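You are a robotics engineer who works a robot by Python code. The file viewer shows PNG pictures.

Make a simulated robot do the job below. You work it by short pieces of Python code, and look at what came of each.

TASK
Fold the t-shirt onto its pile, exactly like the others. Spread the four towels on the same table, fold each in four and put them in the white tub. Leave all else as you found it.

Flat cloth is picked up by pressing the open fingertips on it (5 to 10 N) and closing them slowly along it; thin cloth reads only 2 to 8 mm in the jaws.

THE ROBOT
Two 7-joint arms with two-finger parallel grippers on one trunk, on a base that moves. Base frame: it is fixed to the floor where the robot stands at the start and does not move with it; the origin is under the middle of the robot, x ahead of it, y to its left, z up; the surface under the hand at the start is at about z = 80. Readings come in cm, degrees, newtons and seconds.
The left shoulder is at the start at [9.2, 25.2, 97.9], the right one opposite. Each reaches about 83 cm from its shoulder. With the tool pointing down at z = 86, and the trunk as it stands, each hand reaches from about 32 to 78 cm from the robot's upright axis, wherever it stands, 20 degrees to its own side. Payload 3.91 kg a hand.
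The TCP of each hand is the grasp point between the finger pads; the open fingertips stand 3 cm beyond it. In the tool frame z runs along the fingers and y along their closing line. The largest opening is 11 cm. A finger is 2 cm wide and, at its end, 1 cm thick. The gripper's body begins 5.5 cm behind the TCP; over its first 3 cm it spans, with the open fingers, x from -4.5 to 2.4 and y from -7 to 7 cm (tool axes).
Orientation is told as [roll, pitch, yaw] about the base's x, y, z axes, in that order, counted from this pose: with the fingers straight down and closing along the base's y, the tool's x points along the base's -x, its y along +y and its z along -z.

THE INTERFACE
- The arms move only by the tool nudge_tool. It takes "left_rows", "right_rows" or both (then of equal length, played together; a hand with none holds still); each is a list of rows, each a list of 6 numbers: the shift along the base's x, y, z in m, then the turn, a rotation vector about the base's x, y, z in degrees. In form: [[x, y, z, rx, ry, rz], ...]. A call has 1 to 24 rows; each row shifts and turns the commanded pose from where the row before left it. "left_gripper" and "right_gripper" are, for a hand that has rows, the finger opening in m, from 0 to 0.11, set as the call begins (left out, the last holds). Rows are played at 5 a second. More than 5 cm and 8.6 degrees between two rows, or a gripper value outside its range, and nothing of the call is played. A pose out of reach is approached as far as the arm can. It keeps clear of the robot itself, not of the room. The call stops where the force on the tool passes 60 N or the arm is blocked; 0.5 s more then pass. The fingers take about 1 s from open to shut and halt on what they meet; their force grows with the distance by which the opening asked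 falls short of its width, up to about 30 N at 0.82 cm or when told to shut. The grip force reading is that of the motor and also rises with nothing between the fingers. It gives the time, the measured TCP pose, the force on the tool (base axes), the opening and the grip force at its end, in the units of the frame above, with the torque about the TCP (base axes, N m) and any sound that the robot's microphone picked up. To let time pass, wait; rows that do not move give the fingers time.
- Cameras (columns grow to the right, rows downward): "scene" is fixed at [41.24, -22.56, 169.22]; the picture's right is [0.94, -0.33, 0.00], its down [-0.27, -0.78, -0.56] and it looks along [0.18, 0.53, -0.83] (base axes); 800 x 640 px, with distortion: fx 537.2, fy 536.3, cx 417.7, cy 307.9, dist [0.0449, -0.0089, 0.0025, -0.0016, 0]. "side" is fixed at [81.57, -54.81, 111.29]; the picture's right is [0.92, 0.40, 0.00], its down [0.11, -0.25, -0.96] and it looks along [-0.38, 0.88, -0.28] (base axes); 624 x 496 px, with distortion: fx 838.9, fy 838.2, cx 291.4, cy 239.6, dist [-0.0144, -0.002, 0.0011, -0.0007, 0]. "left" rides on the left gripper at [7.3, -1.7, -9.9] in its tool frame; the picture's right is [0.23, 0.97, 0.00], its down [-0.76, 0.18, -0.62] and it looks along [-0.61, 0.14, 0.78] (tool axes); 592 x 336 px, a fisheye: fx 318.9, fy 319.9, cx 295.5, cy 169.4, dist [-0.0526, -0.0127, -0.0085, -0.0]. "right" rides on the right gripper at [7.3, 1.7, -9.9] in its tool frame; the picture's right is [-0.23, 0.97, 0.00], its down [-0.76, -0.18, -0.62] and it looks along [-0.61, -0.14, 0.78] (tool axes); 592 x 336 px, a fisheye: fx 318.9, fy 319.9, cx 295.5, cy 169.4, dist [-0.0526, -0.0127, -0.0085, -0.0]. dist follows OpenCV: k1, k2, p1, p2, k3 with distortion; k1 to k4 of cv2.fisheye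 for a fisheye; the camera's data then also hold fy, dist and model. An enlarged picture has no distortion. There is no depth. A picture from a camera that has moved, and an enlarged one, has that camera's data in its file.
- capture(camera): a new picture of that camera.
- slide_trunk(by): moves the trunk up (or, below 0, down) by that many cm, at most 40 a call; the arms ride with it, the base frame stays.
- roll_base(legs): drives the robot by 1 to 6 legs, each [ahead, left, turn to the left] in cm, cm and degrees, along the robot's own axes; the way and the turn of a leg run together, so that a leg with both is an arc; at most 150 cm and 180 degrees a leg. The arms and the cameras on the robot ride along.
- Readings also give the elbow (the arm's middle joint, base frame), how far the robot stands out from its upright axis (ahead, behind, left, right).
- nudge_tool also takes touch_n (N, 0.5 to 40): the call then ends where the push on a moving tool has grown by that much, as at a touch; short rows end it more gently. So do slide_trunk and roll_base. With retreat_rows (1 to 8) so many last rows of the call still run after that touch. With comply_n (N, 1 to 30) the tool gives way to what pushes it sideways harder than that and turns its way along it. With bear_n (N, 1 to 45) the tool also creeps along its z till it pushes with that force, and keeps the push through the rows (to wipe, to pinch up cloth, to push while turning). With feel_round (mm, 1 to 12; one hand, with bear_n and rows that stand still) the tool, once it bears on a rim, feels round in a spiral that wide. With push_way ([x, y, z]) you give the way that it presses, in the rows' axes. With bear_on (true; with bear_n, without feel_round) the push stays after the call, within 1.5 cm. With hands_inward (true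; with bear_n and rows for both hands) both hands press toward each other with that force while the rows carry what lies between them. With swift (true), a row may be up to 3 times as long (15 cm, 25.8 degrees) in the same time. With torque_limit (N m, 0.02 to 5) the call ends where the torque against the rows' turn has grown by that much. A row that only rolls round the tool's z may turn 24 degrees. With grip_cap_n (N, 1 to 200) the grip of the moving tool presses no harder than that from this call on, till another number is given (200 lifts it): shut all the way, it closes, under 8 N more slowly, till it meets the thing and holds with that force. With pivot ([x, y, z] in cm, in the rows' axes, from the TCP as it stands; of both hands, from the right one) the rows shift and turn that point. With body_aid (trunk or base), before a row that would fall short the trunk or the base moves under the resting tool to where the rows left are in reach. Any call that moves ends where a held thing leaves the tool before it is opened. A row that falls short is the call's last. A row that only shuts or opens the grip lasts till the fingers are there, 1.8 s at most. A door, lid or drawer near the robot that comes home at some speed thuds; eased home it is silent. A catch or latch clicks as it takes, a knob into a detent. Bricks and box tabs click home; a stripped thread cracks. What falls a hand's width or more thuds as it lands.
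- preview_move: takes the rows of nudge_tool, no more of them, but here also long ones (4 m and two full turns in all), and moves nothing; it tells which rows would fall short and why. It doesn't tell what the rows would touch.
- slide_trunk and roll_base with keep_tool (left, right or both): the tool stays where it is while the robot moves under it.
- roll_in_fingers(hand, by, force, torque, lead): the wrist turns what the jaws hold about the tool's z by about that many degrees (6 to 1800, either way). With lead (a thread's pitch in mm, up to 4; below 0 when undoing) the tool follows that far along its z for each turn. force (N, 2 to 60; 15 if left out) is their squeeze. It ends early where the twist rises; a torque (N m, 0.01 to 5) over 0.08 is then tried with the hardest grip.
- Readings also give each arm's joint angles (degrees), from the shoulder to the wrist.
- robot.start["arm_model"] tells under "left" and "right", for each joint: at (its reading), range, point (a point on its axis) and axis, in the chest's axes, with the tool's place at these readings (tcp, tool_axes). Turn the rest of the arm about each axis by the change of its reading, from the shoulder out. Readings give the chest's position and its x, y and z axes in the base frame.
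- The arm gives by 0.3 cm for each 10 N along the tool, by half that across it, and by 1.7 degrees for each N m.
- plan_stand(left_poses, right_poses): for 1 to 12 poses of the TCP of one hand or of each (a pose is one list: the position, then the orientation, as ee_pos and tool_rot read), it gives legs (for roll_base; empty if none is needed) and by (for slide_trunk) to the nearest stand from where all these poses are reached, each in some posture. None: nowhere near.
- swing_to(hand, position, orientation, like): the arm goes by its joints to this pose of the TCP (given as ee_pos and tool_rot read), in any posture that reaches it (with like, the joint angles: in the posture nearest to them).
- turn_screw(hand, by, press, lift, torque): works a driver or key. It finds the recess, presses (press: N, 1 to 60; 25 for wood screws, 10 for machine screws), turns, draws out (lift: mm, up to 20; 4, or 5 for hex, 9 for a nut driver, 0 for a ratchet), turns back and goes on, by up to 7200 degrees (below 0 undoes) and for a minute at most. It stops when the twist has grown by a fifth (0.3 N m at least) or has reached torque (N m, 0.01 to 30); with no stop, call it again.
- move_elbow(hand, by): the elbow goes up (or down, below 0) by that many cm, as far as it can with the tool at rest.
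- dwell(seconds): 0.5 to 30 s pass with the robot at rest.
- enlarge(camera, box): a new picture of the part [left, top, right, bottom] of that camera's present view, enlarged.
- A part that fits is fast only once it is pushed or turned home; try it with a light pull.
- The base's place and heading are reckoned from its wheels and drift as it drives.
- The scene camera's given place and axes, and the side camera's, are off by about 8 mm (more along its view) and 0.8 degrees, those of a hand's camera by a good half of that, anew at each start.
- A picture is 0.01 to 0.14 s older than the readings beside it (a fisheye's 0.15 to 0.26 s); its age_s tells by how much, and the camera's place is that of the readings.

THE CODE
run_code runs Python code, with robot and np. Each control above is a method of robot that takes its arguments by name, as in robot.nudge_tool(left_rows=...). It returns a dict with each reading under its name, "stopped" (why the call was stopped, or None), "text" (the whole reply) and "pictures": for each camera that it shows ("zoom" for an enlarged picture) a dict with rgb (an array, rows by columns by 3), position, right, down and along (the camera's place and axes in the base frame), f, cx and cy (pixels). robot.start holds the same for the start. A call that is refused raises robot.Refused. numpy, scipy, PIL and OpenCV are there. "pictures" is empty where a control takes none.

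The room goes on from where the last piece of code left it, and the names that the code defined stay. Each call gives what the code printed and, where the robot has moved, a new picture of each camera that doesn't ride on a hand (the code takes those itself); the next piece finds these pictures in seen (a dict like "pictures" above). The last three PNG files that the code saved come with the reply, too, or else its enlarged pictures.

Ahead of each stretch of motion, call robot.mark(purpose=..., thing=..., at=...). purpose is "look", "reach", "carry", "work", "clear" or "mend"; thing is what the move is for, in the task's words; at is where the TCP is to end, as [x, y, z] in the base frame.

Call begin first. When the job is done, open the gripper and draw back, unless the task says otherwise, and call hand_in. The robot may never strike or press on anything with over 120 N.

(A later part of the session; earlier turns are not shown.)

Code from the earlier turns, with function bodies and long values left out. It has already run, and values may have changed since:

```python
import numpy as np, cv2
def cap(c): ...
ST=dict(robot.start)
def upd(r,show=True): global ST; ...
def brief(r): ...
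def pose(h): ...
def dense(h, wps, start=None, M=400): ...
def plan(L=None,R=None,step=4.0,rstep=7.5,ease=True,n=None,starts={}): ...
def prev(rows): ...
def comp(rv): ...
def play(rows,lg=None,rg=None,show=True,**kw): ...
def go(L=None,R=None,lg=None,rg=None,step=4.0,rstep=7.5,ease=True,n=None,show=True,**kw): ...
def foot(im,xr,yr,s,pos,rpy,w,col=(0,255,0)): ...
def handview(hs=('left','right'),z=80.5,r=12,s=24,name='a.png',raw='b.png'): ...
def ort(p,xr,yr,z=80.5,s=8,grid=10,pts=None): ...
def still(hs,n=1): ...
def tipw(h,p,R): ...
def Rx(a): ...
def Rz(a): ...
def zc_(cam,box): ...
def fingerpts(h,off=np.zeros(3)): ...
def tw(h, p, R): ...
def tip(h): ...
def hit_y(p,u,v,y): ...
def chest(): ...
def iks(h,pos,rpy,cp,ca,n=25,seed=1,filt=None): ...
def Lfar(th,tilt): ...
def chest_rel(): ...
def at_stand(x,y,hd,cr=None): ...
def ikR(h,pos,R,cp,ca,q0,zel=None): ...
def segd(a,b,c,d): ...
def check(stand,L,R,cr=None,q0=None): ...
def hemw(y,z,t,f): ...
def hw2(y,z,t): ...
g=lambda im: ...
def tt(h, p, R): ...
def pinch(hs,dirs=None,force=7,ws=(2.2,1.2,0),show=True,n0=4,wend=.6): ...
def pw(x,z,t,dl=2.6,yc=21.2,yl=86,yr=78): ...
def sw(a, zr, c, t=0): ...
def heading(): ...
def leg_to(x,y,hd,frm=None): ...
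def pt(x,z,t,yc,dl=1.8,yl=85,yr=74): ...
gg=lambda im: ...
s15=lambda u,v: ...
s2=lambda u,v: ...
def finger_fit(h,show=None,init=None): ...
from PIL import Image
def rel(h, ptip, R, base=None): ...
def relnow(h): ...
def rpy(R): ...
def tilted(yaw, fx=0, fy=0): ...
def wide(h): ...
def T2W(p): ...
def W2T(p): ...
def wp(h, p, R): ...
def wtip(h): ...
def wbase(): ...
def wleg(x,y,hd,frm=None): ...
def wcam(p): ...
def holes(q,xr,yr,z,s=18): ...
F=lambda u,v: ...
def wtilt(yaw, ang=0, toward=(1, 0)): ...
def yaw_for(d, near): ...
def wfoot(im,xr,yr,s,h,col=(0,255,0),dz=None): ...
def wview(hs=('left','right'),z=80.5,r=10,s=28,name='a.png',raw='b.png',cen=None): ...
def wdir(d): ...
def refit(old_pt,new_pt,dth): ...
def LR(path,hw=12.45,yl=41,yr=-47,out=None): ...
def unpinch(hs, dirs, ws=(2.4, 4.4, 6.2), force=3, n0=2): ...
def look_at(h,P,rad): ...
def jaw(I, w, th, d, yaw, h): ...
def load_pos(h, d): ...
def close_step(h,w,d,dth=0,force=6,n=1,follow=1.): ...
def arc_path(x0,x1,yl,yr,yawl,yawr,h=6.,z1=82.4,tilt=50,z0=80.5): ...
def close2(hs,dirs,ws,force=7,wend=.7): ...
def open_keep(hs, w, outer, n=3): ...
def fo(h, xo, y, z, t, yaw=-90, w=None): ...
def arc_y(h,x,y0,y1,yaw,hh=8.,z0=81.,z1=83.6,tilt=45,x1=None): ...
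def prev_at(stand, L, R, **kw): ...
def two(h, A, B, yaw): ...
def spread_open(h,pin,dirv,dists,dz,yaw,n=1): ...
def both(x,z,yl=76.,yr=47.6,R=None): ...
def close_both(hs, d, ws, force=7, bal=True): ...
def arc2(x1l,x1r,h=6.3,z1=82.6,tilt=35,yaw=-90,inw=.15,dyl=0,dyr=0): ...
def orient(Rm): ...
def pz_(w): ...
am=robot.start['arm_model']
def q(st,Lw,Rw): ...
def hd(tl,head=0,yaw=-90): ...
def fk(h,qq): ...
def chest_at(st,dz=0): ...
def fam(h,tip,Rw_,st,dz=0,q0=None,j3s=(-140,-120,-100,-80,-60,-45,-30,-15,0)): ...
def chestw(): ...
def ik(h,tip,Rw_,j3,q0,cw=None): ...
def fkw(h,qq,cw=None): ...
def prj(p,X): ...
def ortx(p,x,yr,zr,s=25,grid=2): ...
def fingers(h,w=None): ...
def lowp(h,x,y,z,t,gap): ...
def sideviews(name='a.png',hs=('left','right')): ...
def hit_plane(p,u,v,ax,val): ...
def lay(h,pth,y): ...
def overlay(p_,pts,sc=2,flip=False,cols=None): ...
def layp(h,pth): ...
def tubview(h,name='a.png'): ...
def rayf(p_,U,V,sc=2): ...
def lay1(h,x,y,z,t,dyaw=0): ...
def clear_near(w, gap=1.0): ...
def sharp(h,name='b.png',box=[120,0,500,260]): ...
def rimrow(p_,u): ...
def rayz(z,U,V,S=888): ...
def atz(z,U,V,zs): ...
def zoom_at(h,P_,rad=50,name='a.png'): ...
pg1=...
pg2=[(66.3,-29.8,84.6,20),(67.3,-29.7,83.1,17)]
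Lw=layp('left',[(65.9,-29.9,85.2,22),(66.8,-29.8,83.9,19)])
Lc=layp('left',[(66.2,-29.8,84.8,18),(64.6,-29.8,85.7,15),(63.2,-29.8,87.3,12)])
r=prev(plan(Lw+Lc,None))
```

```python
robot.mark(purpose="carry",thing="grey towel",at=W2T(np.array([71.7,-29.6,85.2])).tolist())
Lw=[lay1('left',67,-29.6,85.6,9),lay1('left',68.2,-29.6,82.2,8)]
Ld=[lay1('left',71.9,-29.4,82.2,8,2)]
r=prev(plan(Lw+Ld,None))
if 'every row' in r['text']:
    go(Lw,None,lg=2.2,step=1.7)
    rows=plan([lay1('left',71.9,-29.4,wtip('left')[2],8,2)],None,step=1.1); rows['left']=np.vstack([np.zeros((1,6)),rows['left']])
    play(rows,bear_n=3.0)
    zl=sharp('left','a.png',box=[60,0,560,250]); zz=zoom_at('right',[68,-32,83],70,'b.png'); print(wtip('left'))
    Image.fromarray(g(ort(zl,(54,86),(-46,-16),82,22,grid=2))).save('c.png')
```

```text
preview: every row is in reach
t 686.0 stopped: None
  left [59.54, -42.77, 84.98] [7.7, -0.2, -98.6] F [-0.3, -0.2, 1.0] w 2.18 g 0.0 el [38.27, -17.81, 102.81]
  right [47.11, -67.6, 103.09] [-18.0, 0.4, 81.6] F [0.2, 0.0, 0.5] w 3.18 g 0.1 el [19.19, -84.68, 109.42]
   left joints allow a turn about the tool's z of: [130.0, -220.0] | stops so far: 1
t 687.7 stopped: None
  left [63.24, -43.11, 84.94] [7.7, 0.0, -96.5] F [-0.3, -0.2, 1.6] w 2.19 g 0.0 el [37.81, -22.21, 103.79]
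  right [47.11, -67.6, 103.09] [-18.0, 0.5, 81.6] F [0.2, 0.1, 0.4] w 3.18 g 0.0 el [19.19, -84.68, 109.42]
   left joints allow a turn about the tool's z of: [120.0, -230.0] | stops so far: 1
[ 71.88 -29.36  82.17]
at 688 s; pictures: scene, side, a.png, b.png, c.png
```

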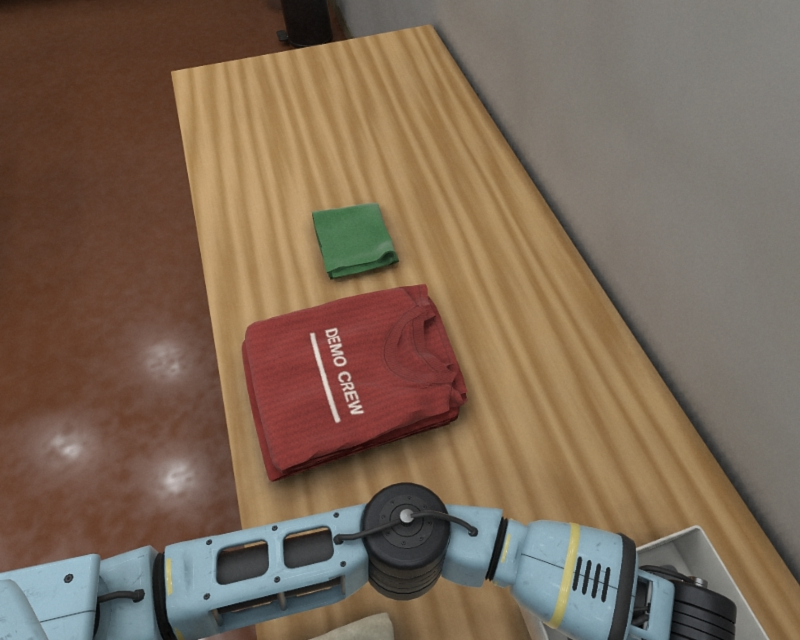

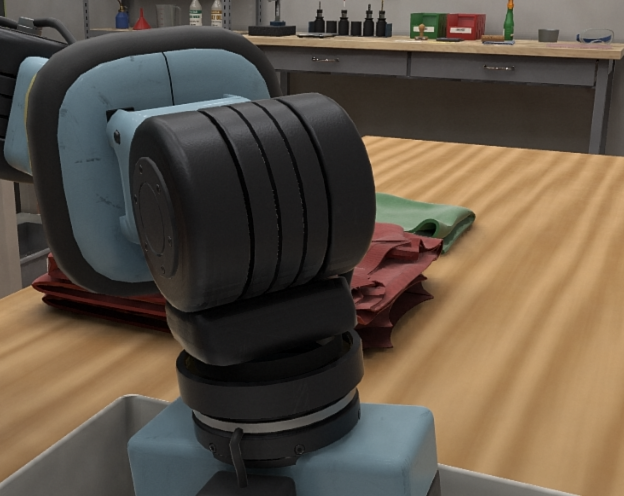

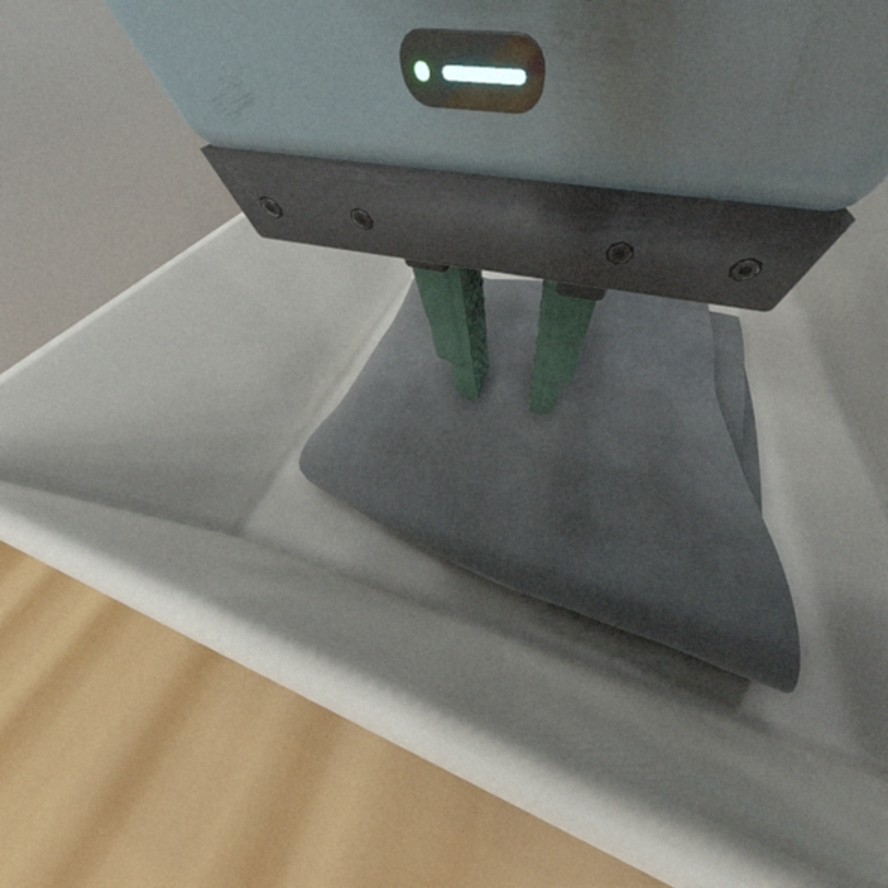

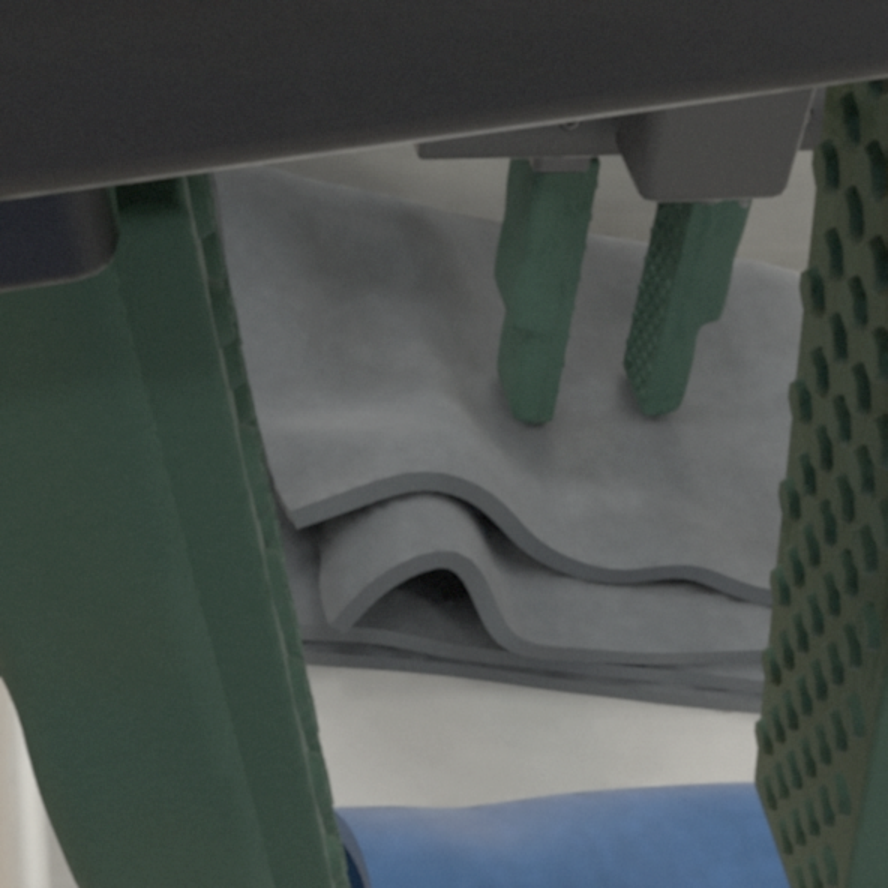

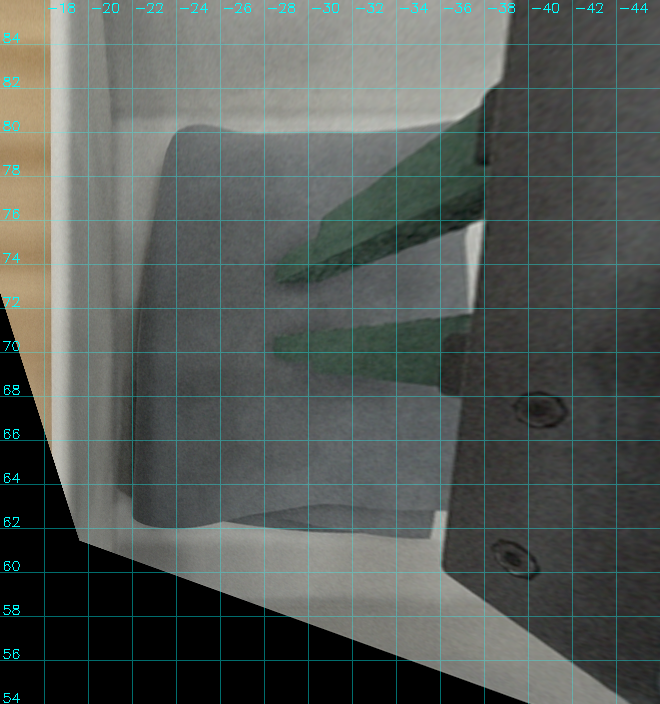

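```python
for nm,uv in dict(crest=(440,560),foot=(335,628),back=(520,650),topcorner=(297,520),topcrest=(430,480),bottom=(400,660)).items():
    o,d=rayz(zz,*uv); print(nm,[(o+d*(y_-o[1])/d[1]).round(1).tolist() for y_ in(-37.2,-36.2,-35.2)])
```

```text
crest [[65.7, -37.2, 86.2], [66.1, -36.2, 85.2], [66.6, -35.2, 84.2]]
foot [[64.0, -37.2, 84.1], [64.3, -36.2, 83.0], [64.7, -35.2, 81.9]]
back [[68.2, -37.2, 83.6], [68.7, -36.2, 82.5], [69.3, -35.2, 81.4]]
topcorner [[62.6, -37.2, 87.1], [62.9, -36.2, 86.1], [63.2, -35.2, 85.2]]
topcrest [[65.0, -37.2, 88.4], [65.4, -36.2, 87.5], [65.8, -35.2, 86.6]]
bottom [[65.6, -37.2, 83.2], [66.0, -36.2, 82.1], [66.5, -35.2, 80.9]]
at 688 s; pictures: none, as the robot has not moved
```

```python
robot.mark(purpose="mend",thing="grey towel",at=W2T(np.array([66.6,-34.6,85.2])).tolist())
Lw=[lay1('left',71.2,-30,85.5,6,1),lay1('left',68.8,-33.6,87,2,0),lay1('left',68.1,-34.6,85,0,0),lay1('left',68.1,-34.6,82.15,0,0)]
r=prev(plan(Lw+[lay1('left',66.6,-34.6,82.15,0,0)],None)); print([clear_near(w) for w in Lw])
if 'every row' in r['text']:
    go(Lw,None,lg=5.2,step=1.6)
    zz=zoom_at('right',[68,-32,83],70,'b.png'); print(wtip('left'),ST['left_ft_force'],load_pos('left',(-1,0)))
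```

```text
preview: every row is in reach
[np.float64(7.8), np.float64(7.3), np.float64(5.9), np.float64(5.0)]
t 690.0 stopped: None
  left [59.1, -47.82, 84.99] [0.3, 0.3, -97.9] F [0.0, -0.4, 1.1] w 5.19 g 0.0 el [36.4, -26.89, 104.09]
  right [47.12, -67.6, 103.09] [-18.0, 0.4, 81.6] F [0.0, 0.2, 0.3] w 3.18 g 0.0 el [19.19, -84.68, 109.42]
   left joints allow a turn about the tool's z of: [120.0, -220.0] | stops so far: 1
[ 68.08 -34.62  82.19] [0.0, -0.4, 1.1] 1.566029297101027
at 690 s; pictures: scene, side, b.png
```

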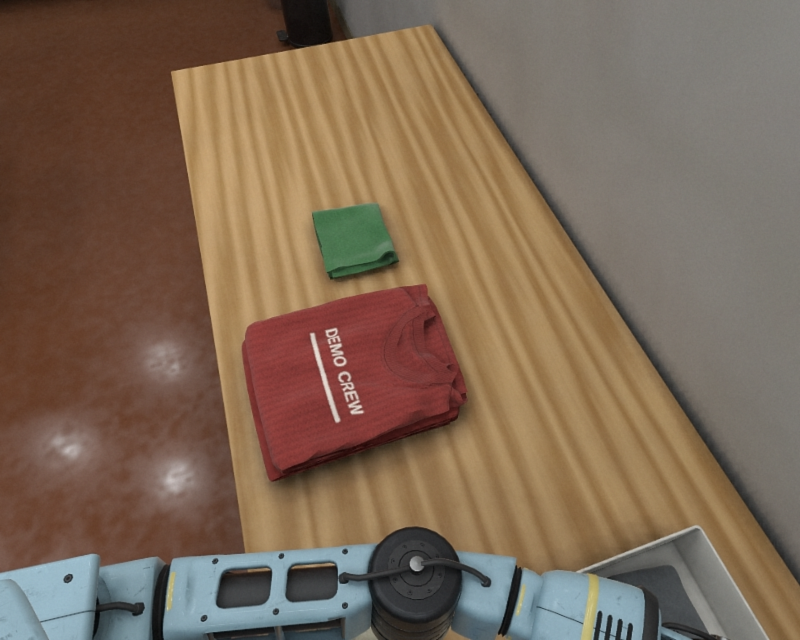

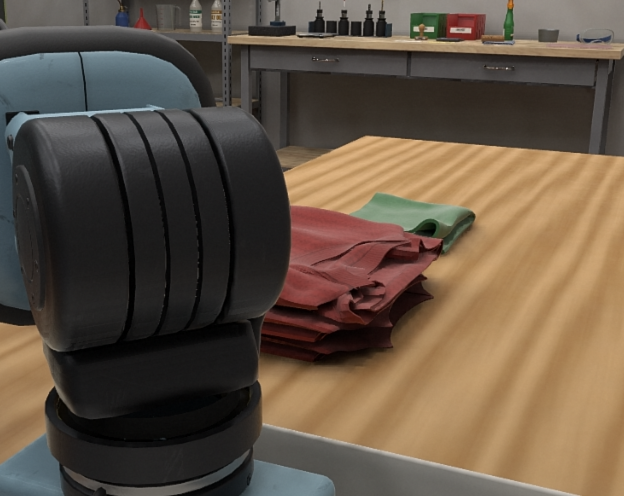

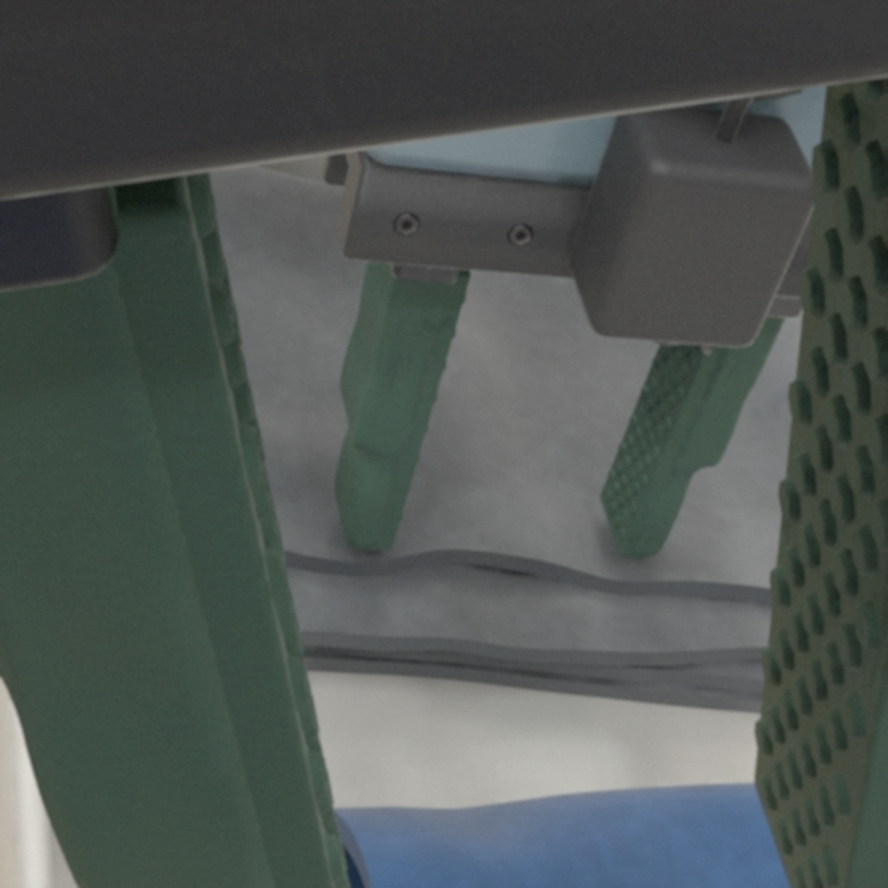

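```python
Lw=[lay1('left',68,-34.3,87,1,0),lay1('left',64,-28,97,8,0),lay1('left',57,-15,100,15,0),lay1('left',54,-8,100,15,0)]
Rw=[lay1('right',61,-56,99,16,0),lay1('right',64,-55.8,94,8,0),lay1('right',65.3,-55.4,88,2,0),lay1('right',65.3,-55.4,85.3,1,0)]
Rp=[lay1('right',65.2,-55.7,82.3,1,0)]
print([clear_near(w) for w in Rw+Rp])
r=prev(plan(Lw+[Lw[-1]],Rw+Rp))
if 'every row' in r['text']:
    robot.mark(purpose="mend",thing="blue towel",at=Rp[0][0].tolist())
    go(Lw,Rw,lg=8.5,rg=0.6,step=3.6)
    zr=sharp('right','a.png',box=[60,0,560,250]); print(wtip('right'))
    im=np.ascontiguousarray(g(ort(zr,(56,76),(-62,-44),82.5,36,grid=2))); wfoot(im,(56,76),(-62,-44),36,'right',(255,0,0)); Image.fromarray(im).save('b.png')
```

```text
[np.float64(15.7), np.float64(11.7), np.float64(6.7), np.float64(4.3), np.float64(2.1)]
preview: every row is in reach
t 693.0 stopped: None
  left [48.3, -19.29, 102.65] [15.0, -0.2, -98.5] F [0.0, -0.2, 0.5] w 8.48 g 0.0 el [30.29, 7.2, 110.18]
  right [53.31, -67.95, 88.61] [-1.4, -0.2, 81.7] F [-0.1, 0.2, 0.5] w 0.54 g 0.0 el [23.5, -77.0, 104.59]
   left joints allow a turn about the tool's z of: [130.0, -200.0] | right joints allow a turn about the tool's z of: [240.0, -110.0] | stops so far: 1
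[ 65.32 -55.38  85.31]
at 693 s; pictures: scene, side, a.png, b.png
```

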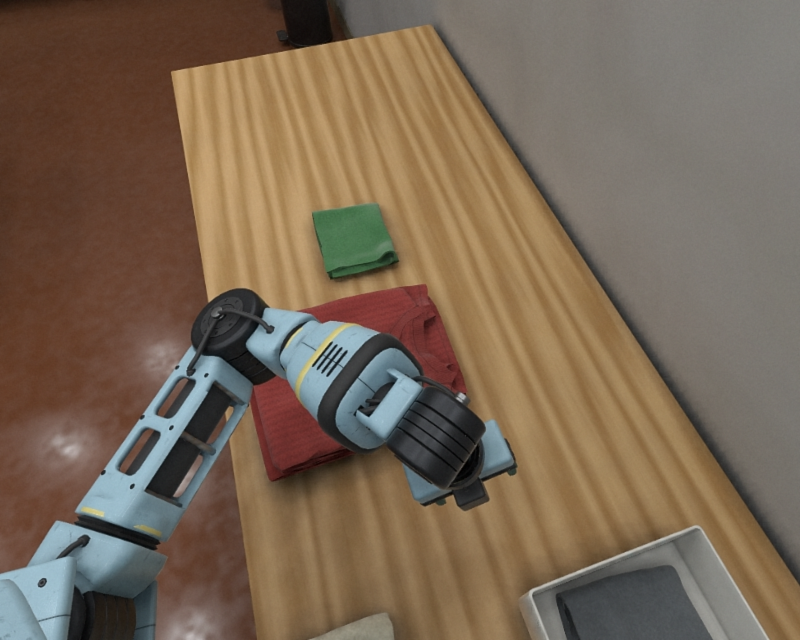

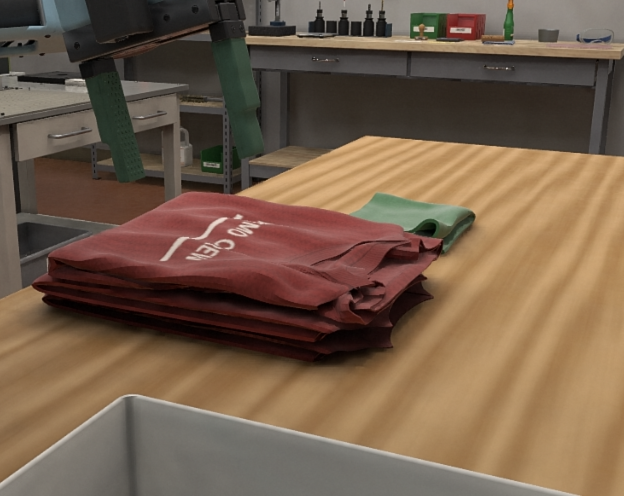

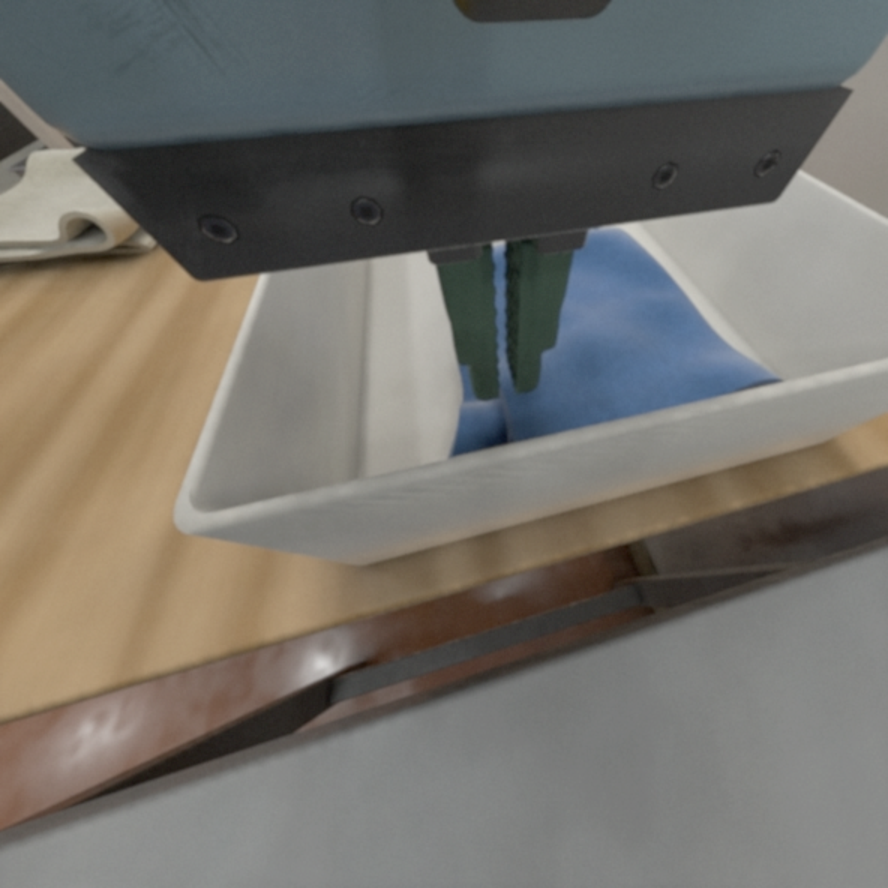

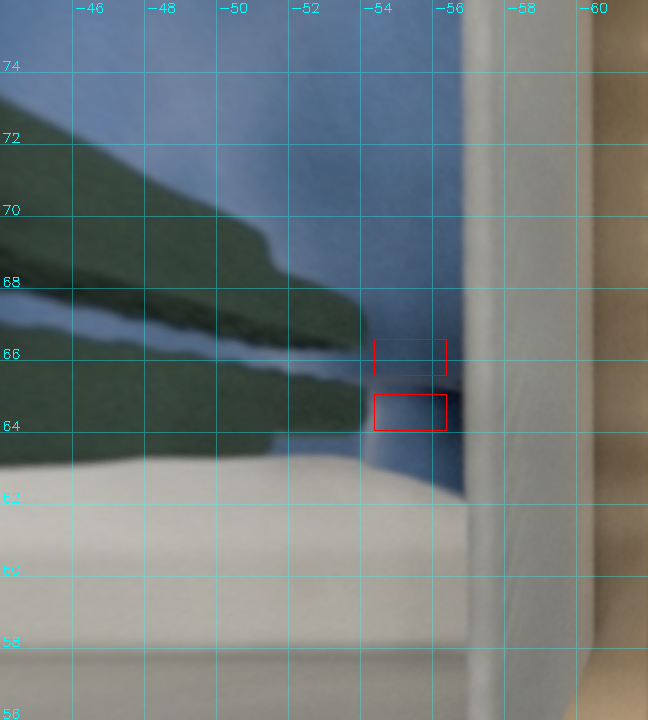

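```python
go(None,[lay1('right',65.4,-55.2,83.4,1,0),lay1('right',65.4,-55.6,82.2,1,0)],step=1.2,touch_n=4)
robot.mark(purpose="clear",thing="blue towel",at=W2T(np.array([58,-56,103.])).tolist())
go(None,[lay1('right',65.3,-55.5,87,2,0),lay1('right',63,-55,95,9,0),lay1('right',58,-56,100,15,0)],rg=8.5,step=3.4)
zz=zoom_at('right',[68,-52,82],70)
zr=sharp('right','b.png',box=[60,0,560,250])
```

```text
t 694.6 stopped: None
  left [48.33, -19.34, 102.66] [15.0, -0.1, -98.5] F [-0.1, -0.6, 0.4] w 8.48 g 0.0 el [30.41, 7.2, 110.22]
  right [53.33, -68.13, 85.58] [-0.8, 0.0, 81.7] F [0.3, 0.6, 2.6] w 0.56 g 0.4 el [23.39, -76.6, 103.21]
   right joints allow a turn about the tool's z of: [240.0, -110.0] | stops so far: 1
t 696.7 stopped: None
  left [48.35, -19.34, 102.63] [15.0, -0.1, -98.5] F [-0.3, -0.1, 0.4] w 8.48 g 0.0 el [30.41, 7.22, 110.1]
  right [45.26, -67.45, 103.01] [-15.0, 0.1, 81.7] F [0.1, 0.0, 0.3] w 8.53 g 0.0 el [18.39, -85.5, 110.59]
   right joints allow a turn about the tool's z of: [210.0, -130.0] | stops so far: 1
at 697 s; pictures: scene, side, a.png, b.png
```

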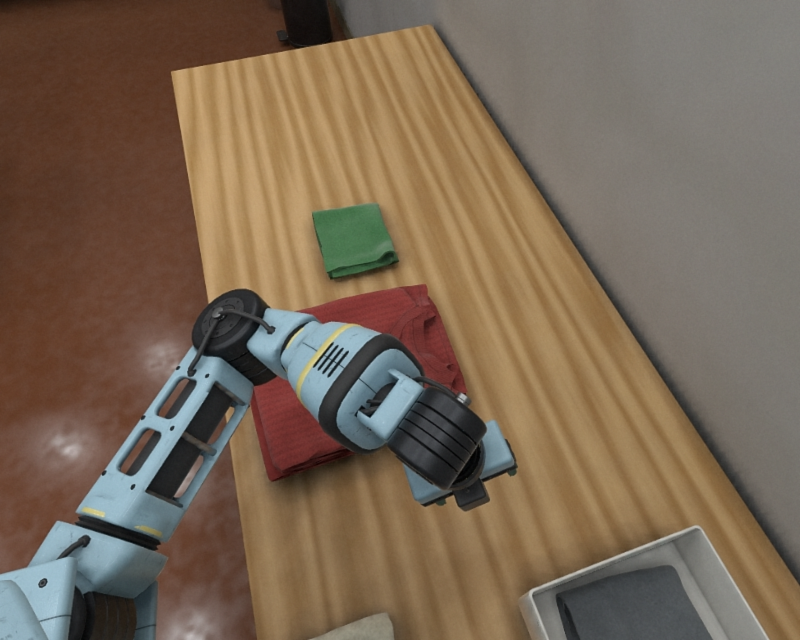

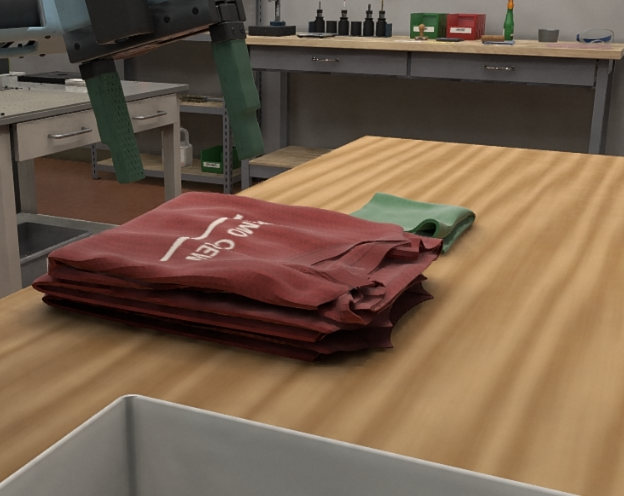

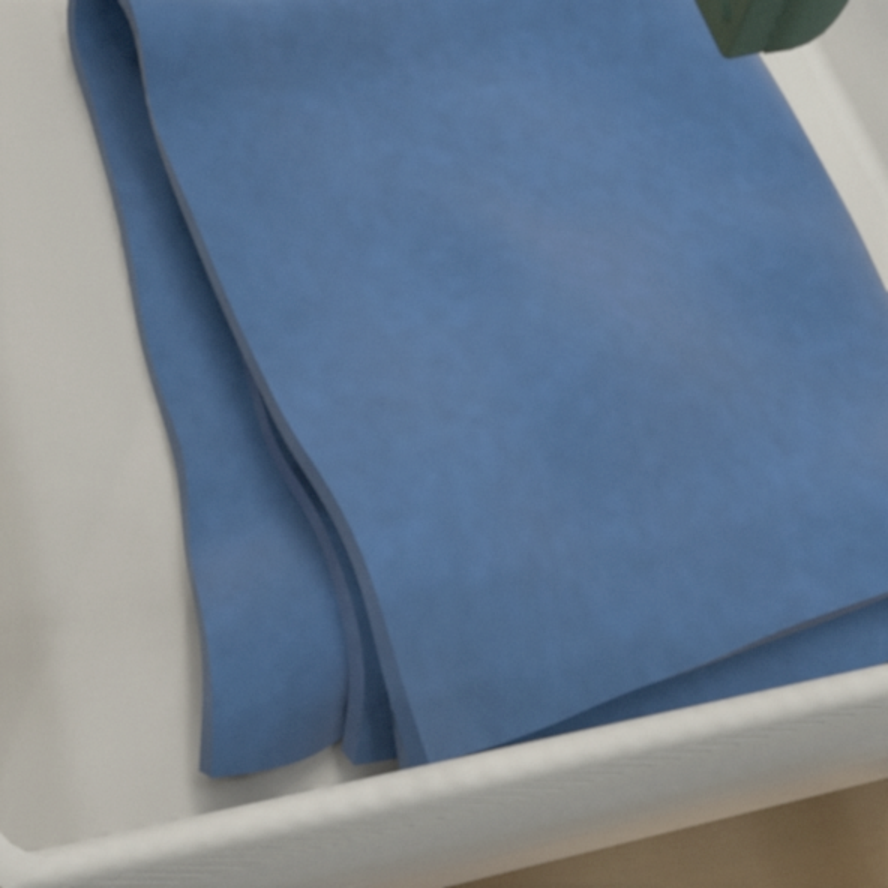

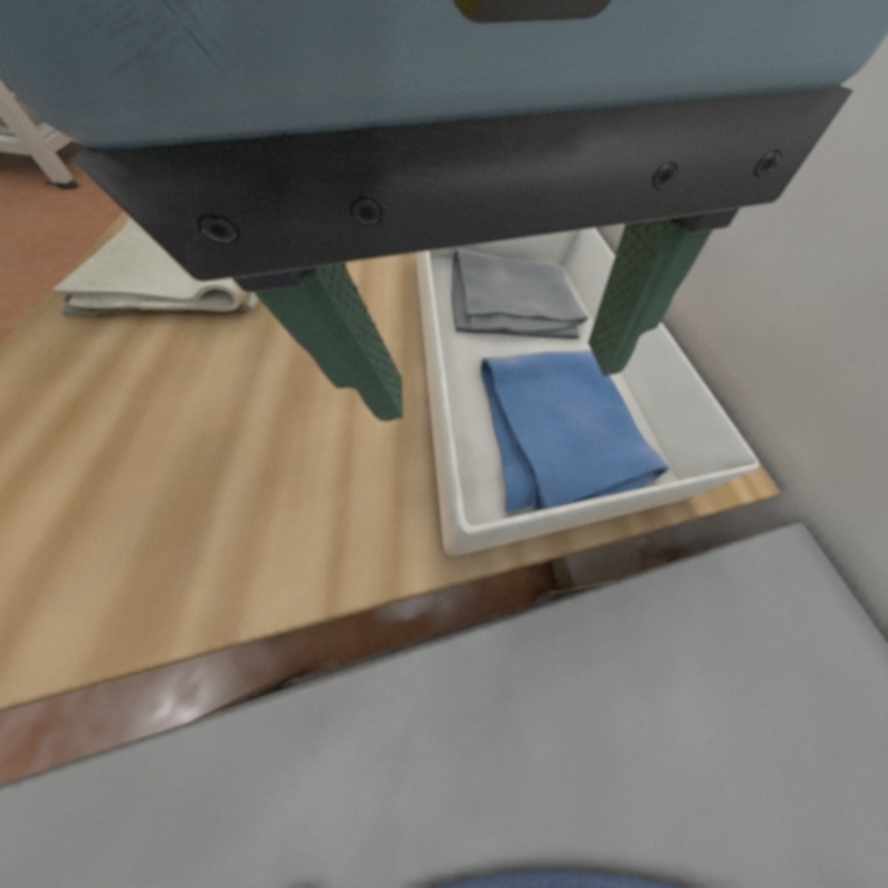

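```python
def dragpath(h,c0_,c1_,lean,yaw0,z=81.6,n=5):
    out=[]
    for s in np.linspace(0,1,n+1):
        f=s; a=np.clip((s-.15)/.85,0,1) if lean else s
        out.append(wp(h,[c0_[0]+f*(c1_[0]-c0_[0]),c0_[1]+f*(c1_[1]-c0_[1]),z],Rz(90*a)@tilted(yaw0,lean*max(0,1-s/.6))))
    return out
for st in [(-24,14,0),(-20,14,0),(-28,14,0),(-24,10,0),(-24,18,0)]:
    Lw=[wp('left',[50,50.5,88],tilted(-180,30))]+dragpath('left',(52,50.5),(27,52.5),30,-180,n=3)+[wp('left',[24,52.5,88],tilted(-90,10)),wp('left',[13,52.5,85],tilted(-90,50)),wp('left',[13,52.5,80],tilted(-90,88)),wp('left',[20,52.5,80.5],tilted(-90,90)),wp('left',[24.5,52.5,95],tilted(-90,38))]
    Rw=[wp('right',[31.5,-26,88],tilted(0,0))]+dragpath('right',(31.5,-26),(27,-24),0,0,n=3)+[wp('right',[24,-24,88],tilted(90,10)),wp('right',[13,-24,85],tilted(90,50)),wp('right',[13,-24,80],tilted(90,88)),wp('right',[20,-24,80.5],tilted(90,90)),wp('right',[24.5,-24,95],tilted(90,38))]
    print(st,'L',q(st,Lw,None),'R',q(st,None,Rw))
```

```text
(-24, 14, 0) L left hrow 12: joint 4 at its end (1 is at the shoulder); short by 5.0 cm and 16.0  R right row 11: joint 4 at its end (1 is at the shoulder); short by 1.1 cm and 3.0 
(-20, 14, 0) L left hrow 11: joint 4 at its end (1 is at the shoulder); short by 0.3 cm and 1.0  R right row 11: joint 4 at its end (1 is at the shoulder); short by 3.6 cm and 9.0 
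(-28, 14, 0) L left hrow 12: joint 4 at its end (1 is at the shoulder); short by 2.3 cm and 7.0  R right row 12: joint 4 at its end (1 is at the shoulder); short by 3.4 cm and 15.0 
(-24, 10, 0) L left hrow 12: joint 4 at its end (1 is at the shoulder); short by 2.9 cm and 8.0  R right row 11: joint 4 at its end (1 is at the shoulder); short by 2.3 cm and 6.0 
(-24, 18, 0) L left hrow 12: joint 4 at its end (1 is at the shoulder); short by 6.2 cm and 20.0  R right row 12: joint 4 at its end (1 is at the shoulder); short by 4.1 cm and 19.0
at 697 s; pictures: scene, side
```

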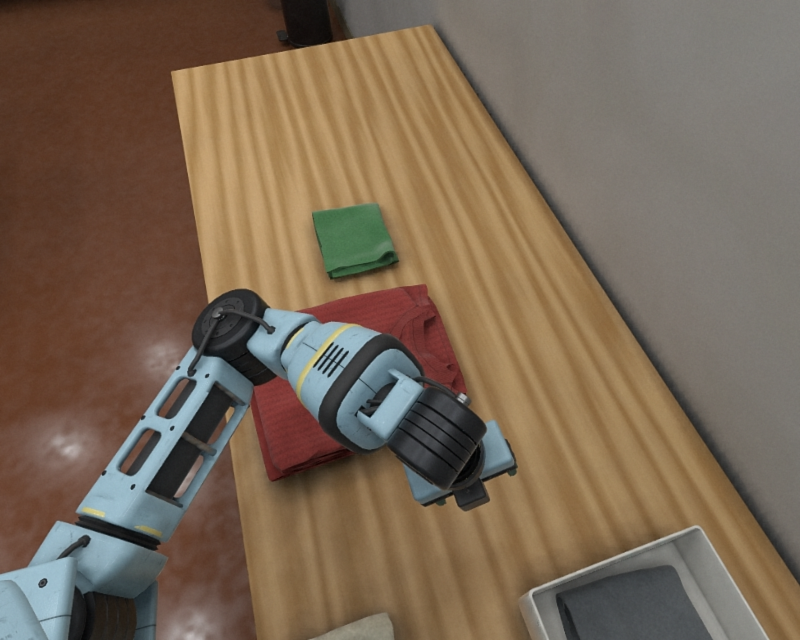

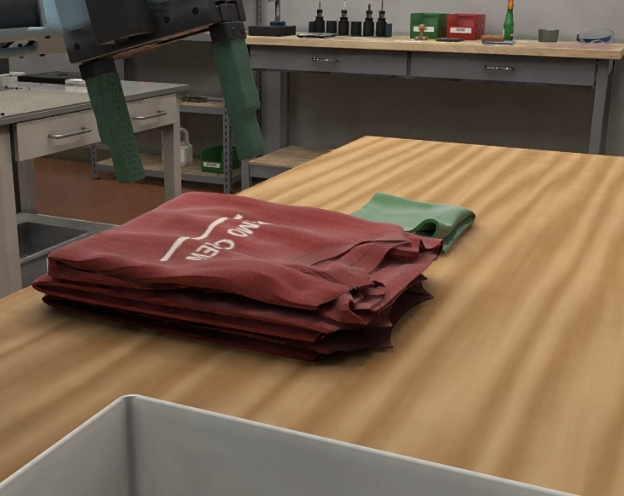

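```python
for j4 in (144,135,127,118,20,10,2):
    qq=np.array(am['left']['at']); qq[3]=j4; pts=fk('left',qq)[2]; print(j4,np.linalg.norm(pts[5]-pts[1]).round(1),end='; ')
print()
for st,lean in [((-30,14,0),45),((-27,14,0),38),((-33,14,0),55),((-30,12,-3),45)]:
    Lw=[wp('left',[50,50.5,88],tilted(-180,lean))]+dragpath('left',(52,50.5),(27,52.5),lean,-180,n=3)+[wp('left',[24,52.5,87.5],tilted(-90,3)),wp('left',[10,52.5,86],tilted(-90,12)),wp('left',[11,52.5,77],tilted(-90,40)),wp('left',[13.5,52.5,79],tilted(-90,88)),wp('left',[20,52.5,80.5],tilted(-90,90)),wp('left',[24.5,52.5,90],tilted(-90,54)),wp('left',[26,52.5,100],tilted(-90,28))]
    Rw=[wp('right',[31.5,-26,88],tilted(0,0))]+dragpath('right',(31.5,-26),(27,-24),0,0,n=3)+[wp('right',[24,-24,87.5],tilted(90,3)),wp('right',[10,-24,86],tilted(90,12)),wp('right',[11,-24,77],tilted(90,40)),wp('right',[13.5,-24,79],tilted(90,88)),wp('right',[20,-24,80.5],tilted(90,90)),wp('right',[24.5,-24,90],tilted(90,54)),wp('right',[26,-24,100],tilted(90,28))]
    print(st,'L',q(st,Lw,None),'R',q(st,None,Rw))
```

```text
144 25.6; 135 30.1; 127 34.0; 118 38.2; 20 64.1; 10 64.3; 2 64.1; 
(-30, 14, 0) L OK R OK
(-27, 14, 0) L OK R right row 13: joint 4 at its end (1 is at the shoulder); short by 4.7 cm and 21.0 
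(-33, 14, 0) L OK R OK
(-30, 12, -3) L OK R OK
at 697 s; pictures: scene, side
```

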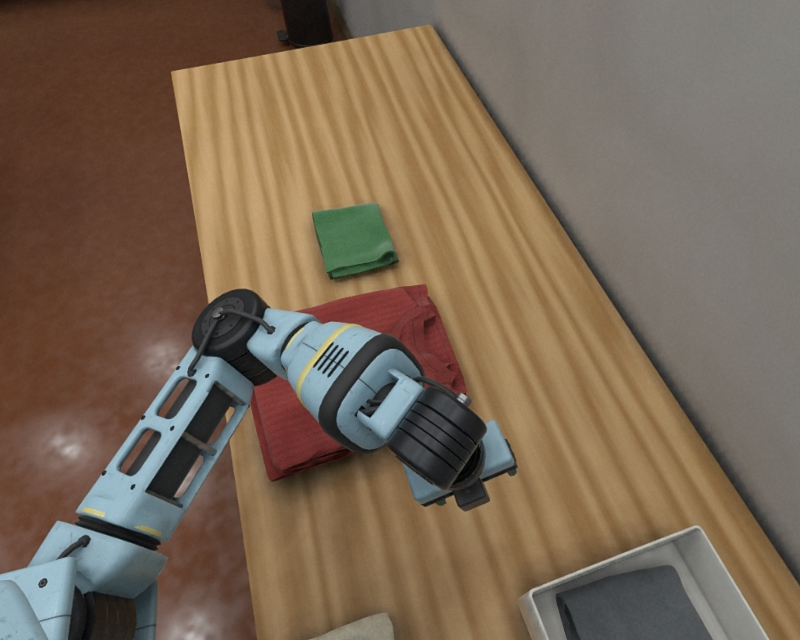

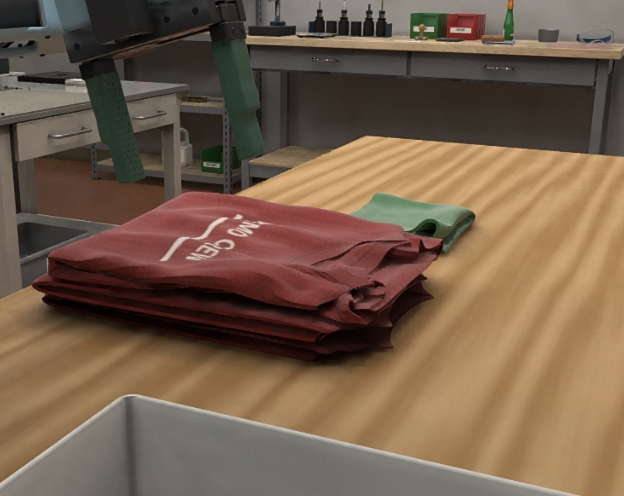

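```python
robot.mark(purpose="reach",thing="green towel and beige towel",at=W2T(np.array([50,50.5,84.])).tolist())
leg=wleg(-31,14,0); print(leg)
r=robot.roll_base(legs=[leg]); upd(r)
print(wbase(),wtip('left'),wtip('right'))
pl=wcam(cap('left')); pr=wcam(cap('right')); ps=cap('scene')
ims=[g(ort(p_,(10,66),(-40,70),80.,8,grid=5)) for p_ in (pl,pr,ps)]
Image.fromarray(np.vstack(ims)).save('a.png')
```

```text
[-33.889167387038455, 46.55580487102181, 5.879999999999999]
t 701.4 stopped: None
  left [22.52, 39.46, 102.65] [15.0, 0.0, -92.0] F [0.1, -0.3, 0.8] w 8.48 g 0.0 el [1.7, 63.79, 110.09]
  right [24.9, -8.69, 103.06] [-14.9, 0.1, 88.1] F [0.0, 0.6, -0.2] w 8.53 g 0.1 el [0.2, -29.52, 110.62]
   stops so far: 1
[-30.41  14.64   0.52] [20.01 46.52 99.95] [29.33 -0.78 99.86]
at 701 s; pictures: scene, side, a.png
```

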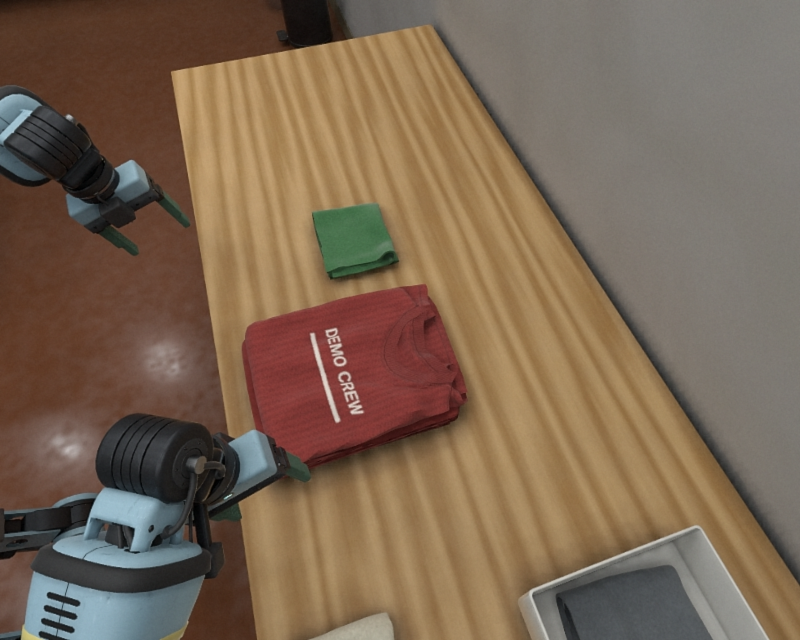

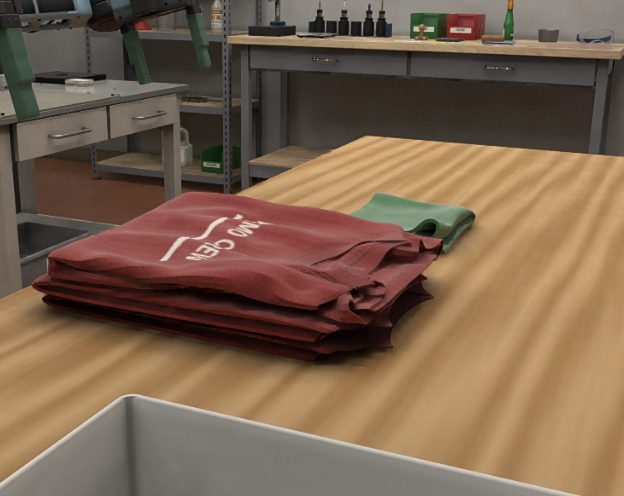

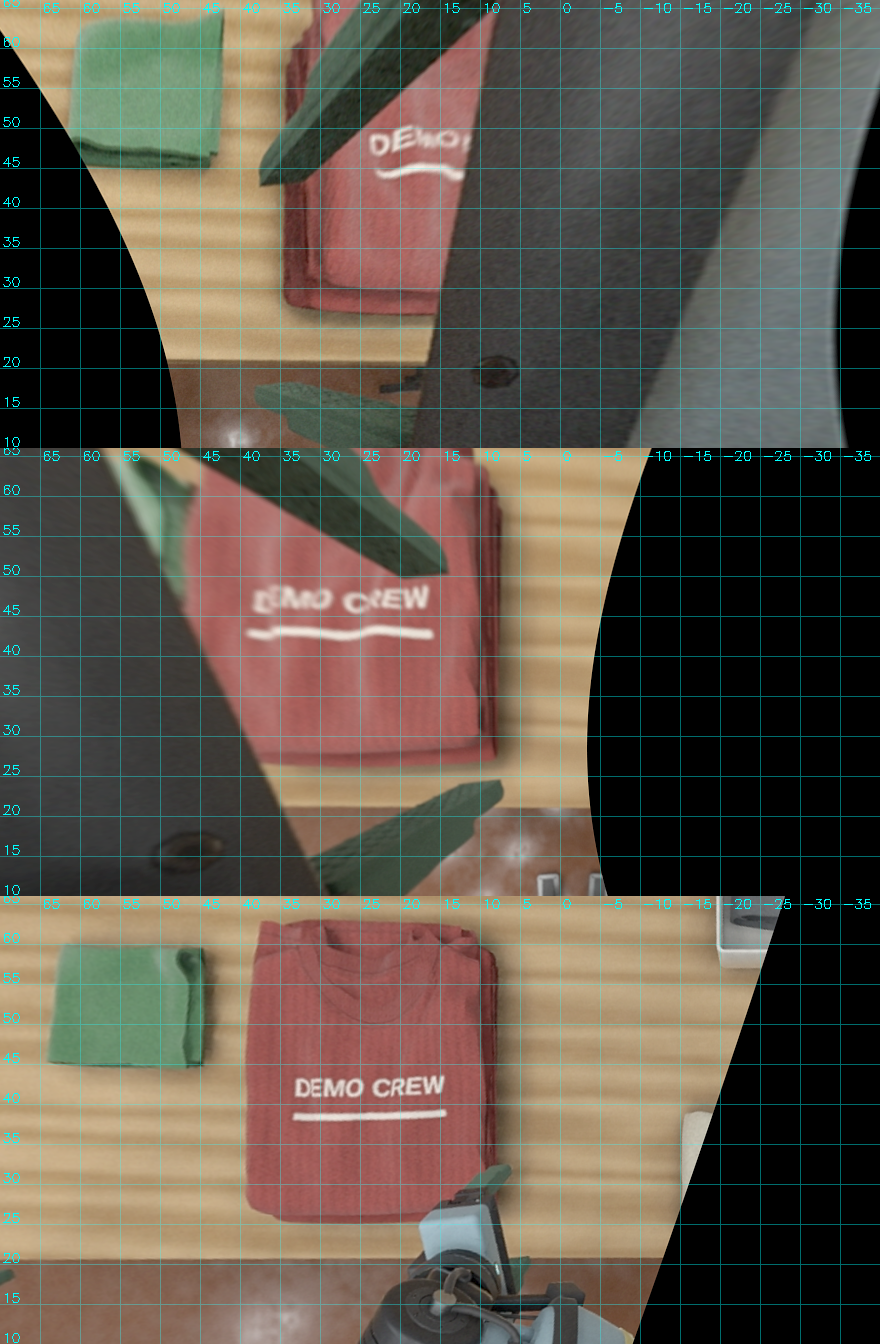

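```python
refit((21.1,25),(20.6,25.4),.6)
print(wbase())
Lw=[wp('left',[35,50,95],tilted(-135,28)),wp('left',[50,51,86.5],tilted(-183,43))]
Rw=[wp('right',[30,-13,95],tilted(50,8)),wp('right',[31.5,-26,86],tilted(0,0))]
Ld=[wp('left',[52,51,81.7],tilted(-183,45))]; Rd=[wp('right',[31.5,-26,81.6],tilted(0,0))]
r=prev(plan(Lw+Ld,Rw+Rd))
if 'every row' in r['text']:
    go(Lw,Rw,lg=7,rg=7)
    ims=[]
    for h,xr,yr in(('left',(40,64),(40,66)),('right',(18,42),(-38,-12))):
        z=sharp(h,'/tmp/x.bmp',box=[60,0,560,250]); im=np.ascontiguousarray(g(ort(z,xr,yr,82,22,grid=2))); wfoot(im,xr,yr,22,h,(255,0,0)); ims.append(im)
    Image.fromarray(np.hstack(ims)).save('a.png')
    print(wtip('left'),wtip('right'))
```

```text
[-30.8   14.5    1.12]
preview: every row is in reach
t 705.0 stopped: None
  left [52.13, 39.11, 88.45] [-3.2, 42.8, 166.6] F [-0.3, -0.3, 0.7] w 6.99 g 0.0 el [10.19, 51.11, 103.81]
  right [23.98, -34.45, 89.34] [-0.1, 0.0, -9.1] F [0.0, 0.2, 0.5] w 7.04 g 0.0 el [-6.49, -36.59, 104.31]
   left joints allow a turn about the tool's z of: [10.0, -360.0] | right joints allow a turn about the tool's z of: [150.0, -190.0] | stops so far: 1
[49.86 51.07 86.45] [ 31.42 -25.98  86.04]
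at 705 s; pictures: scene, side, a.png
```

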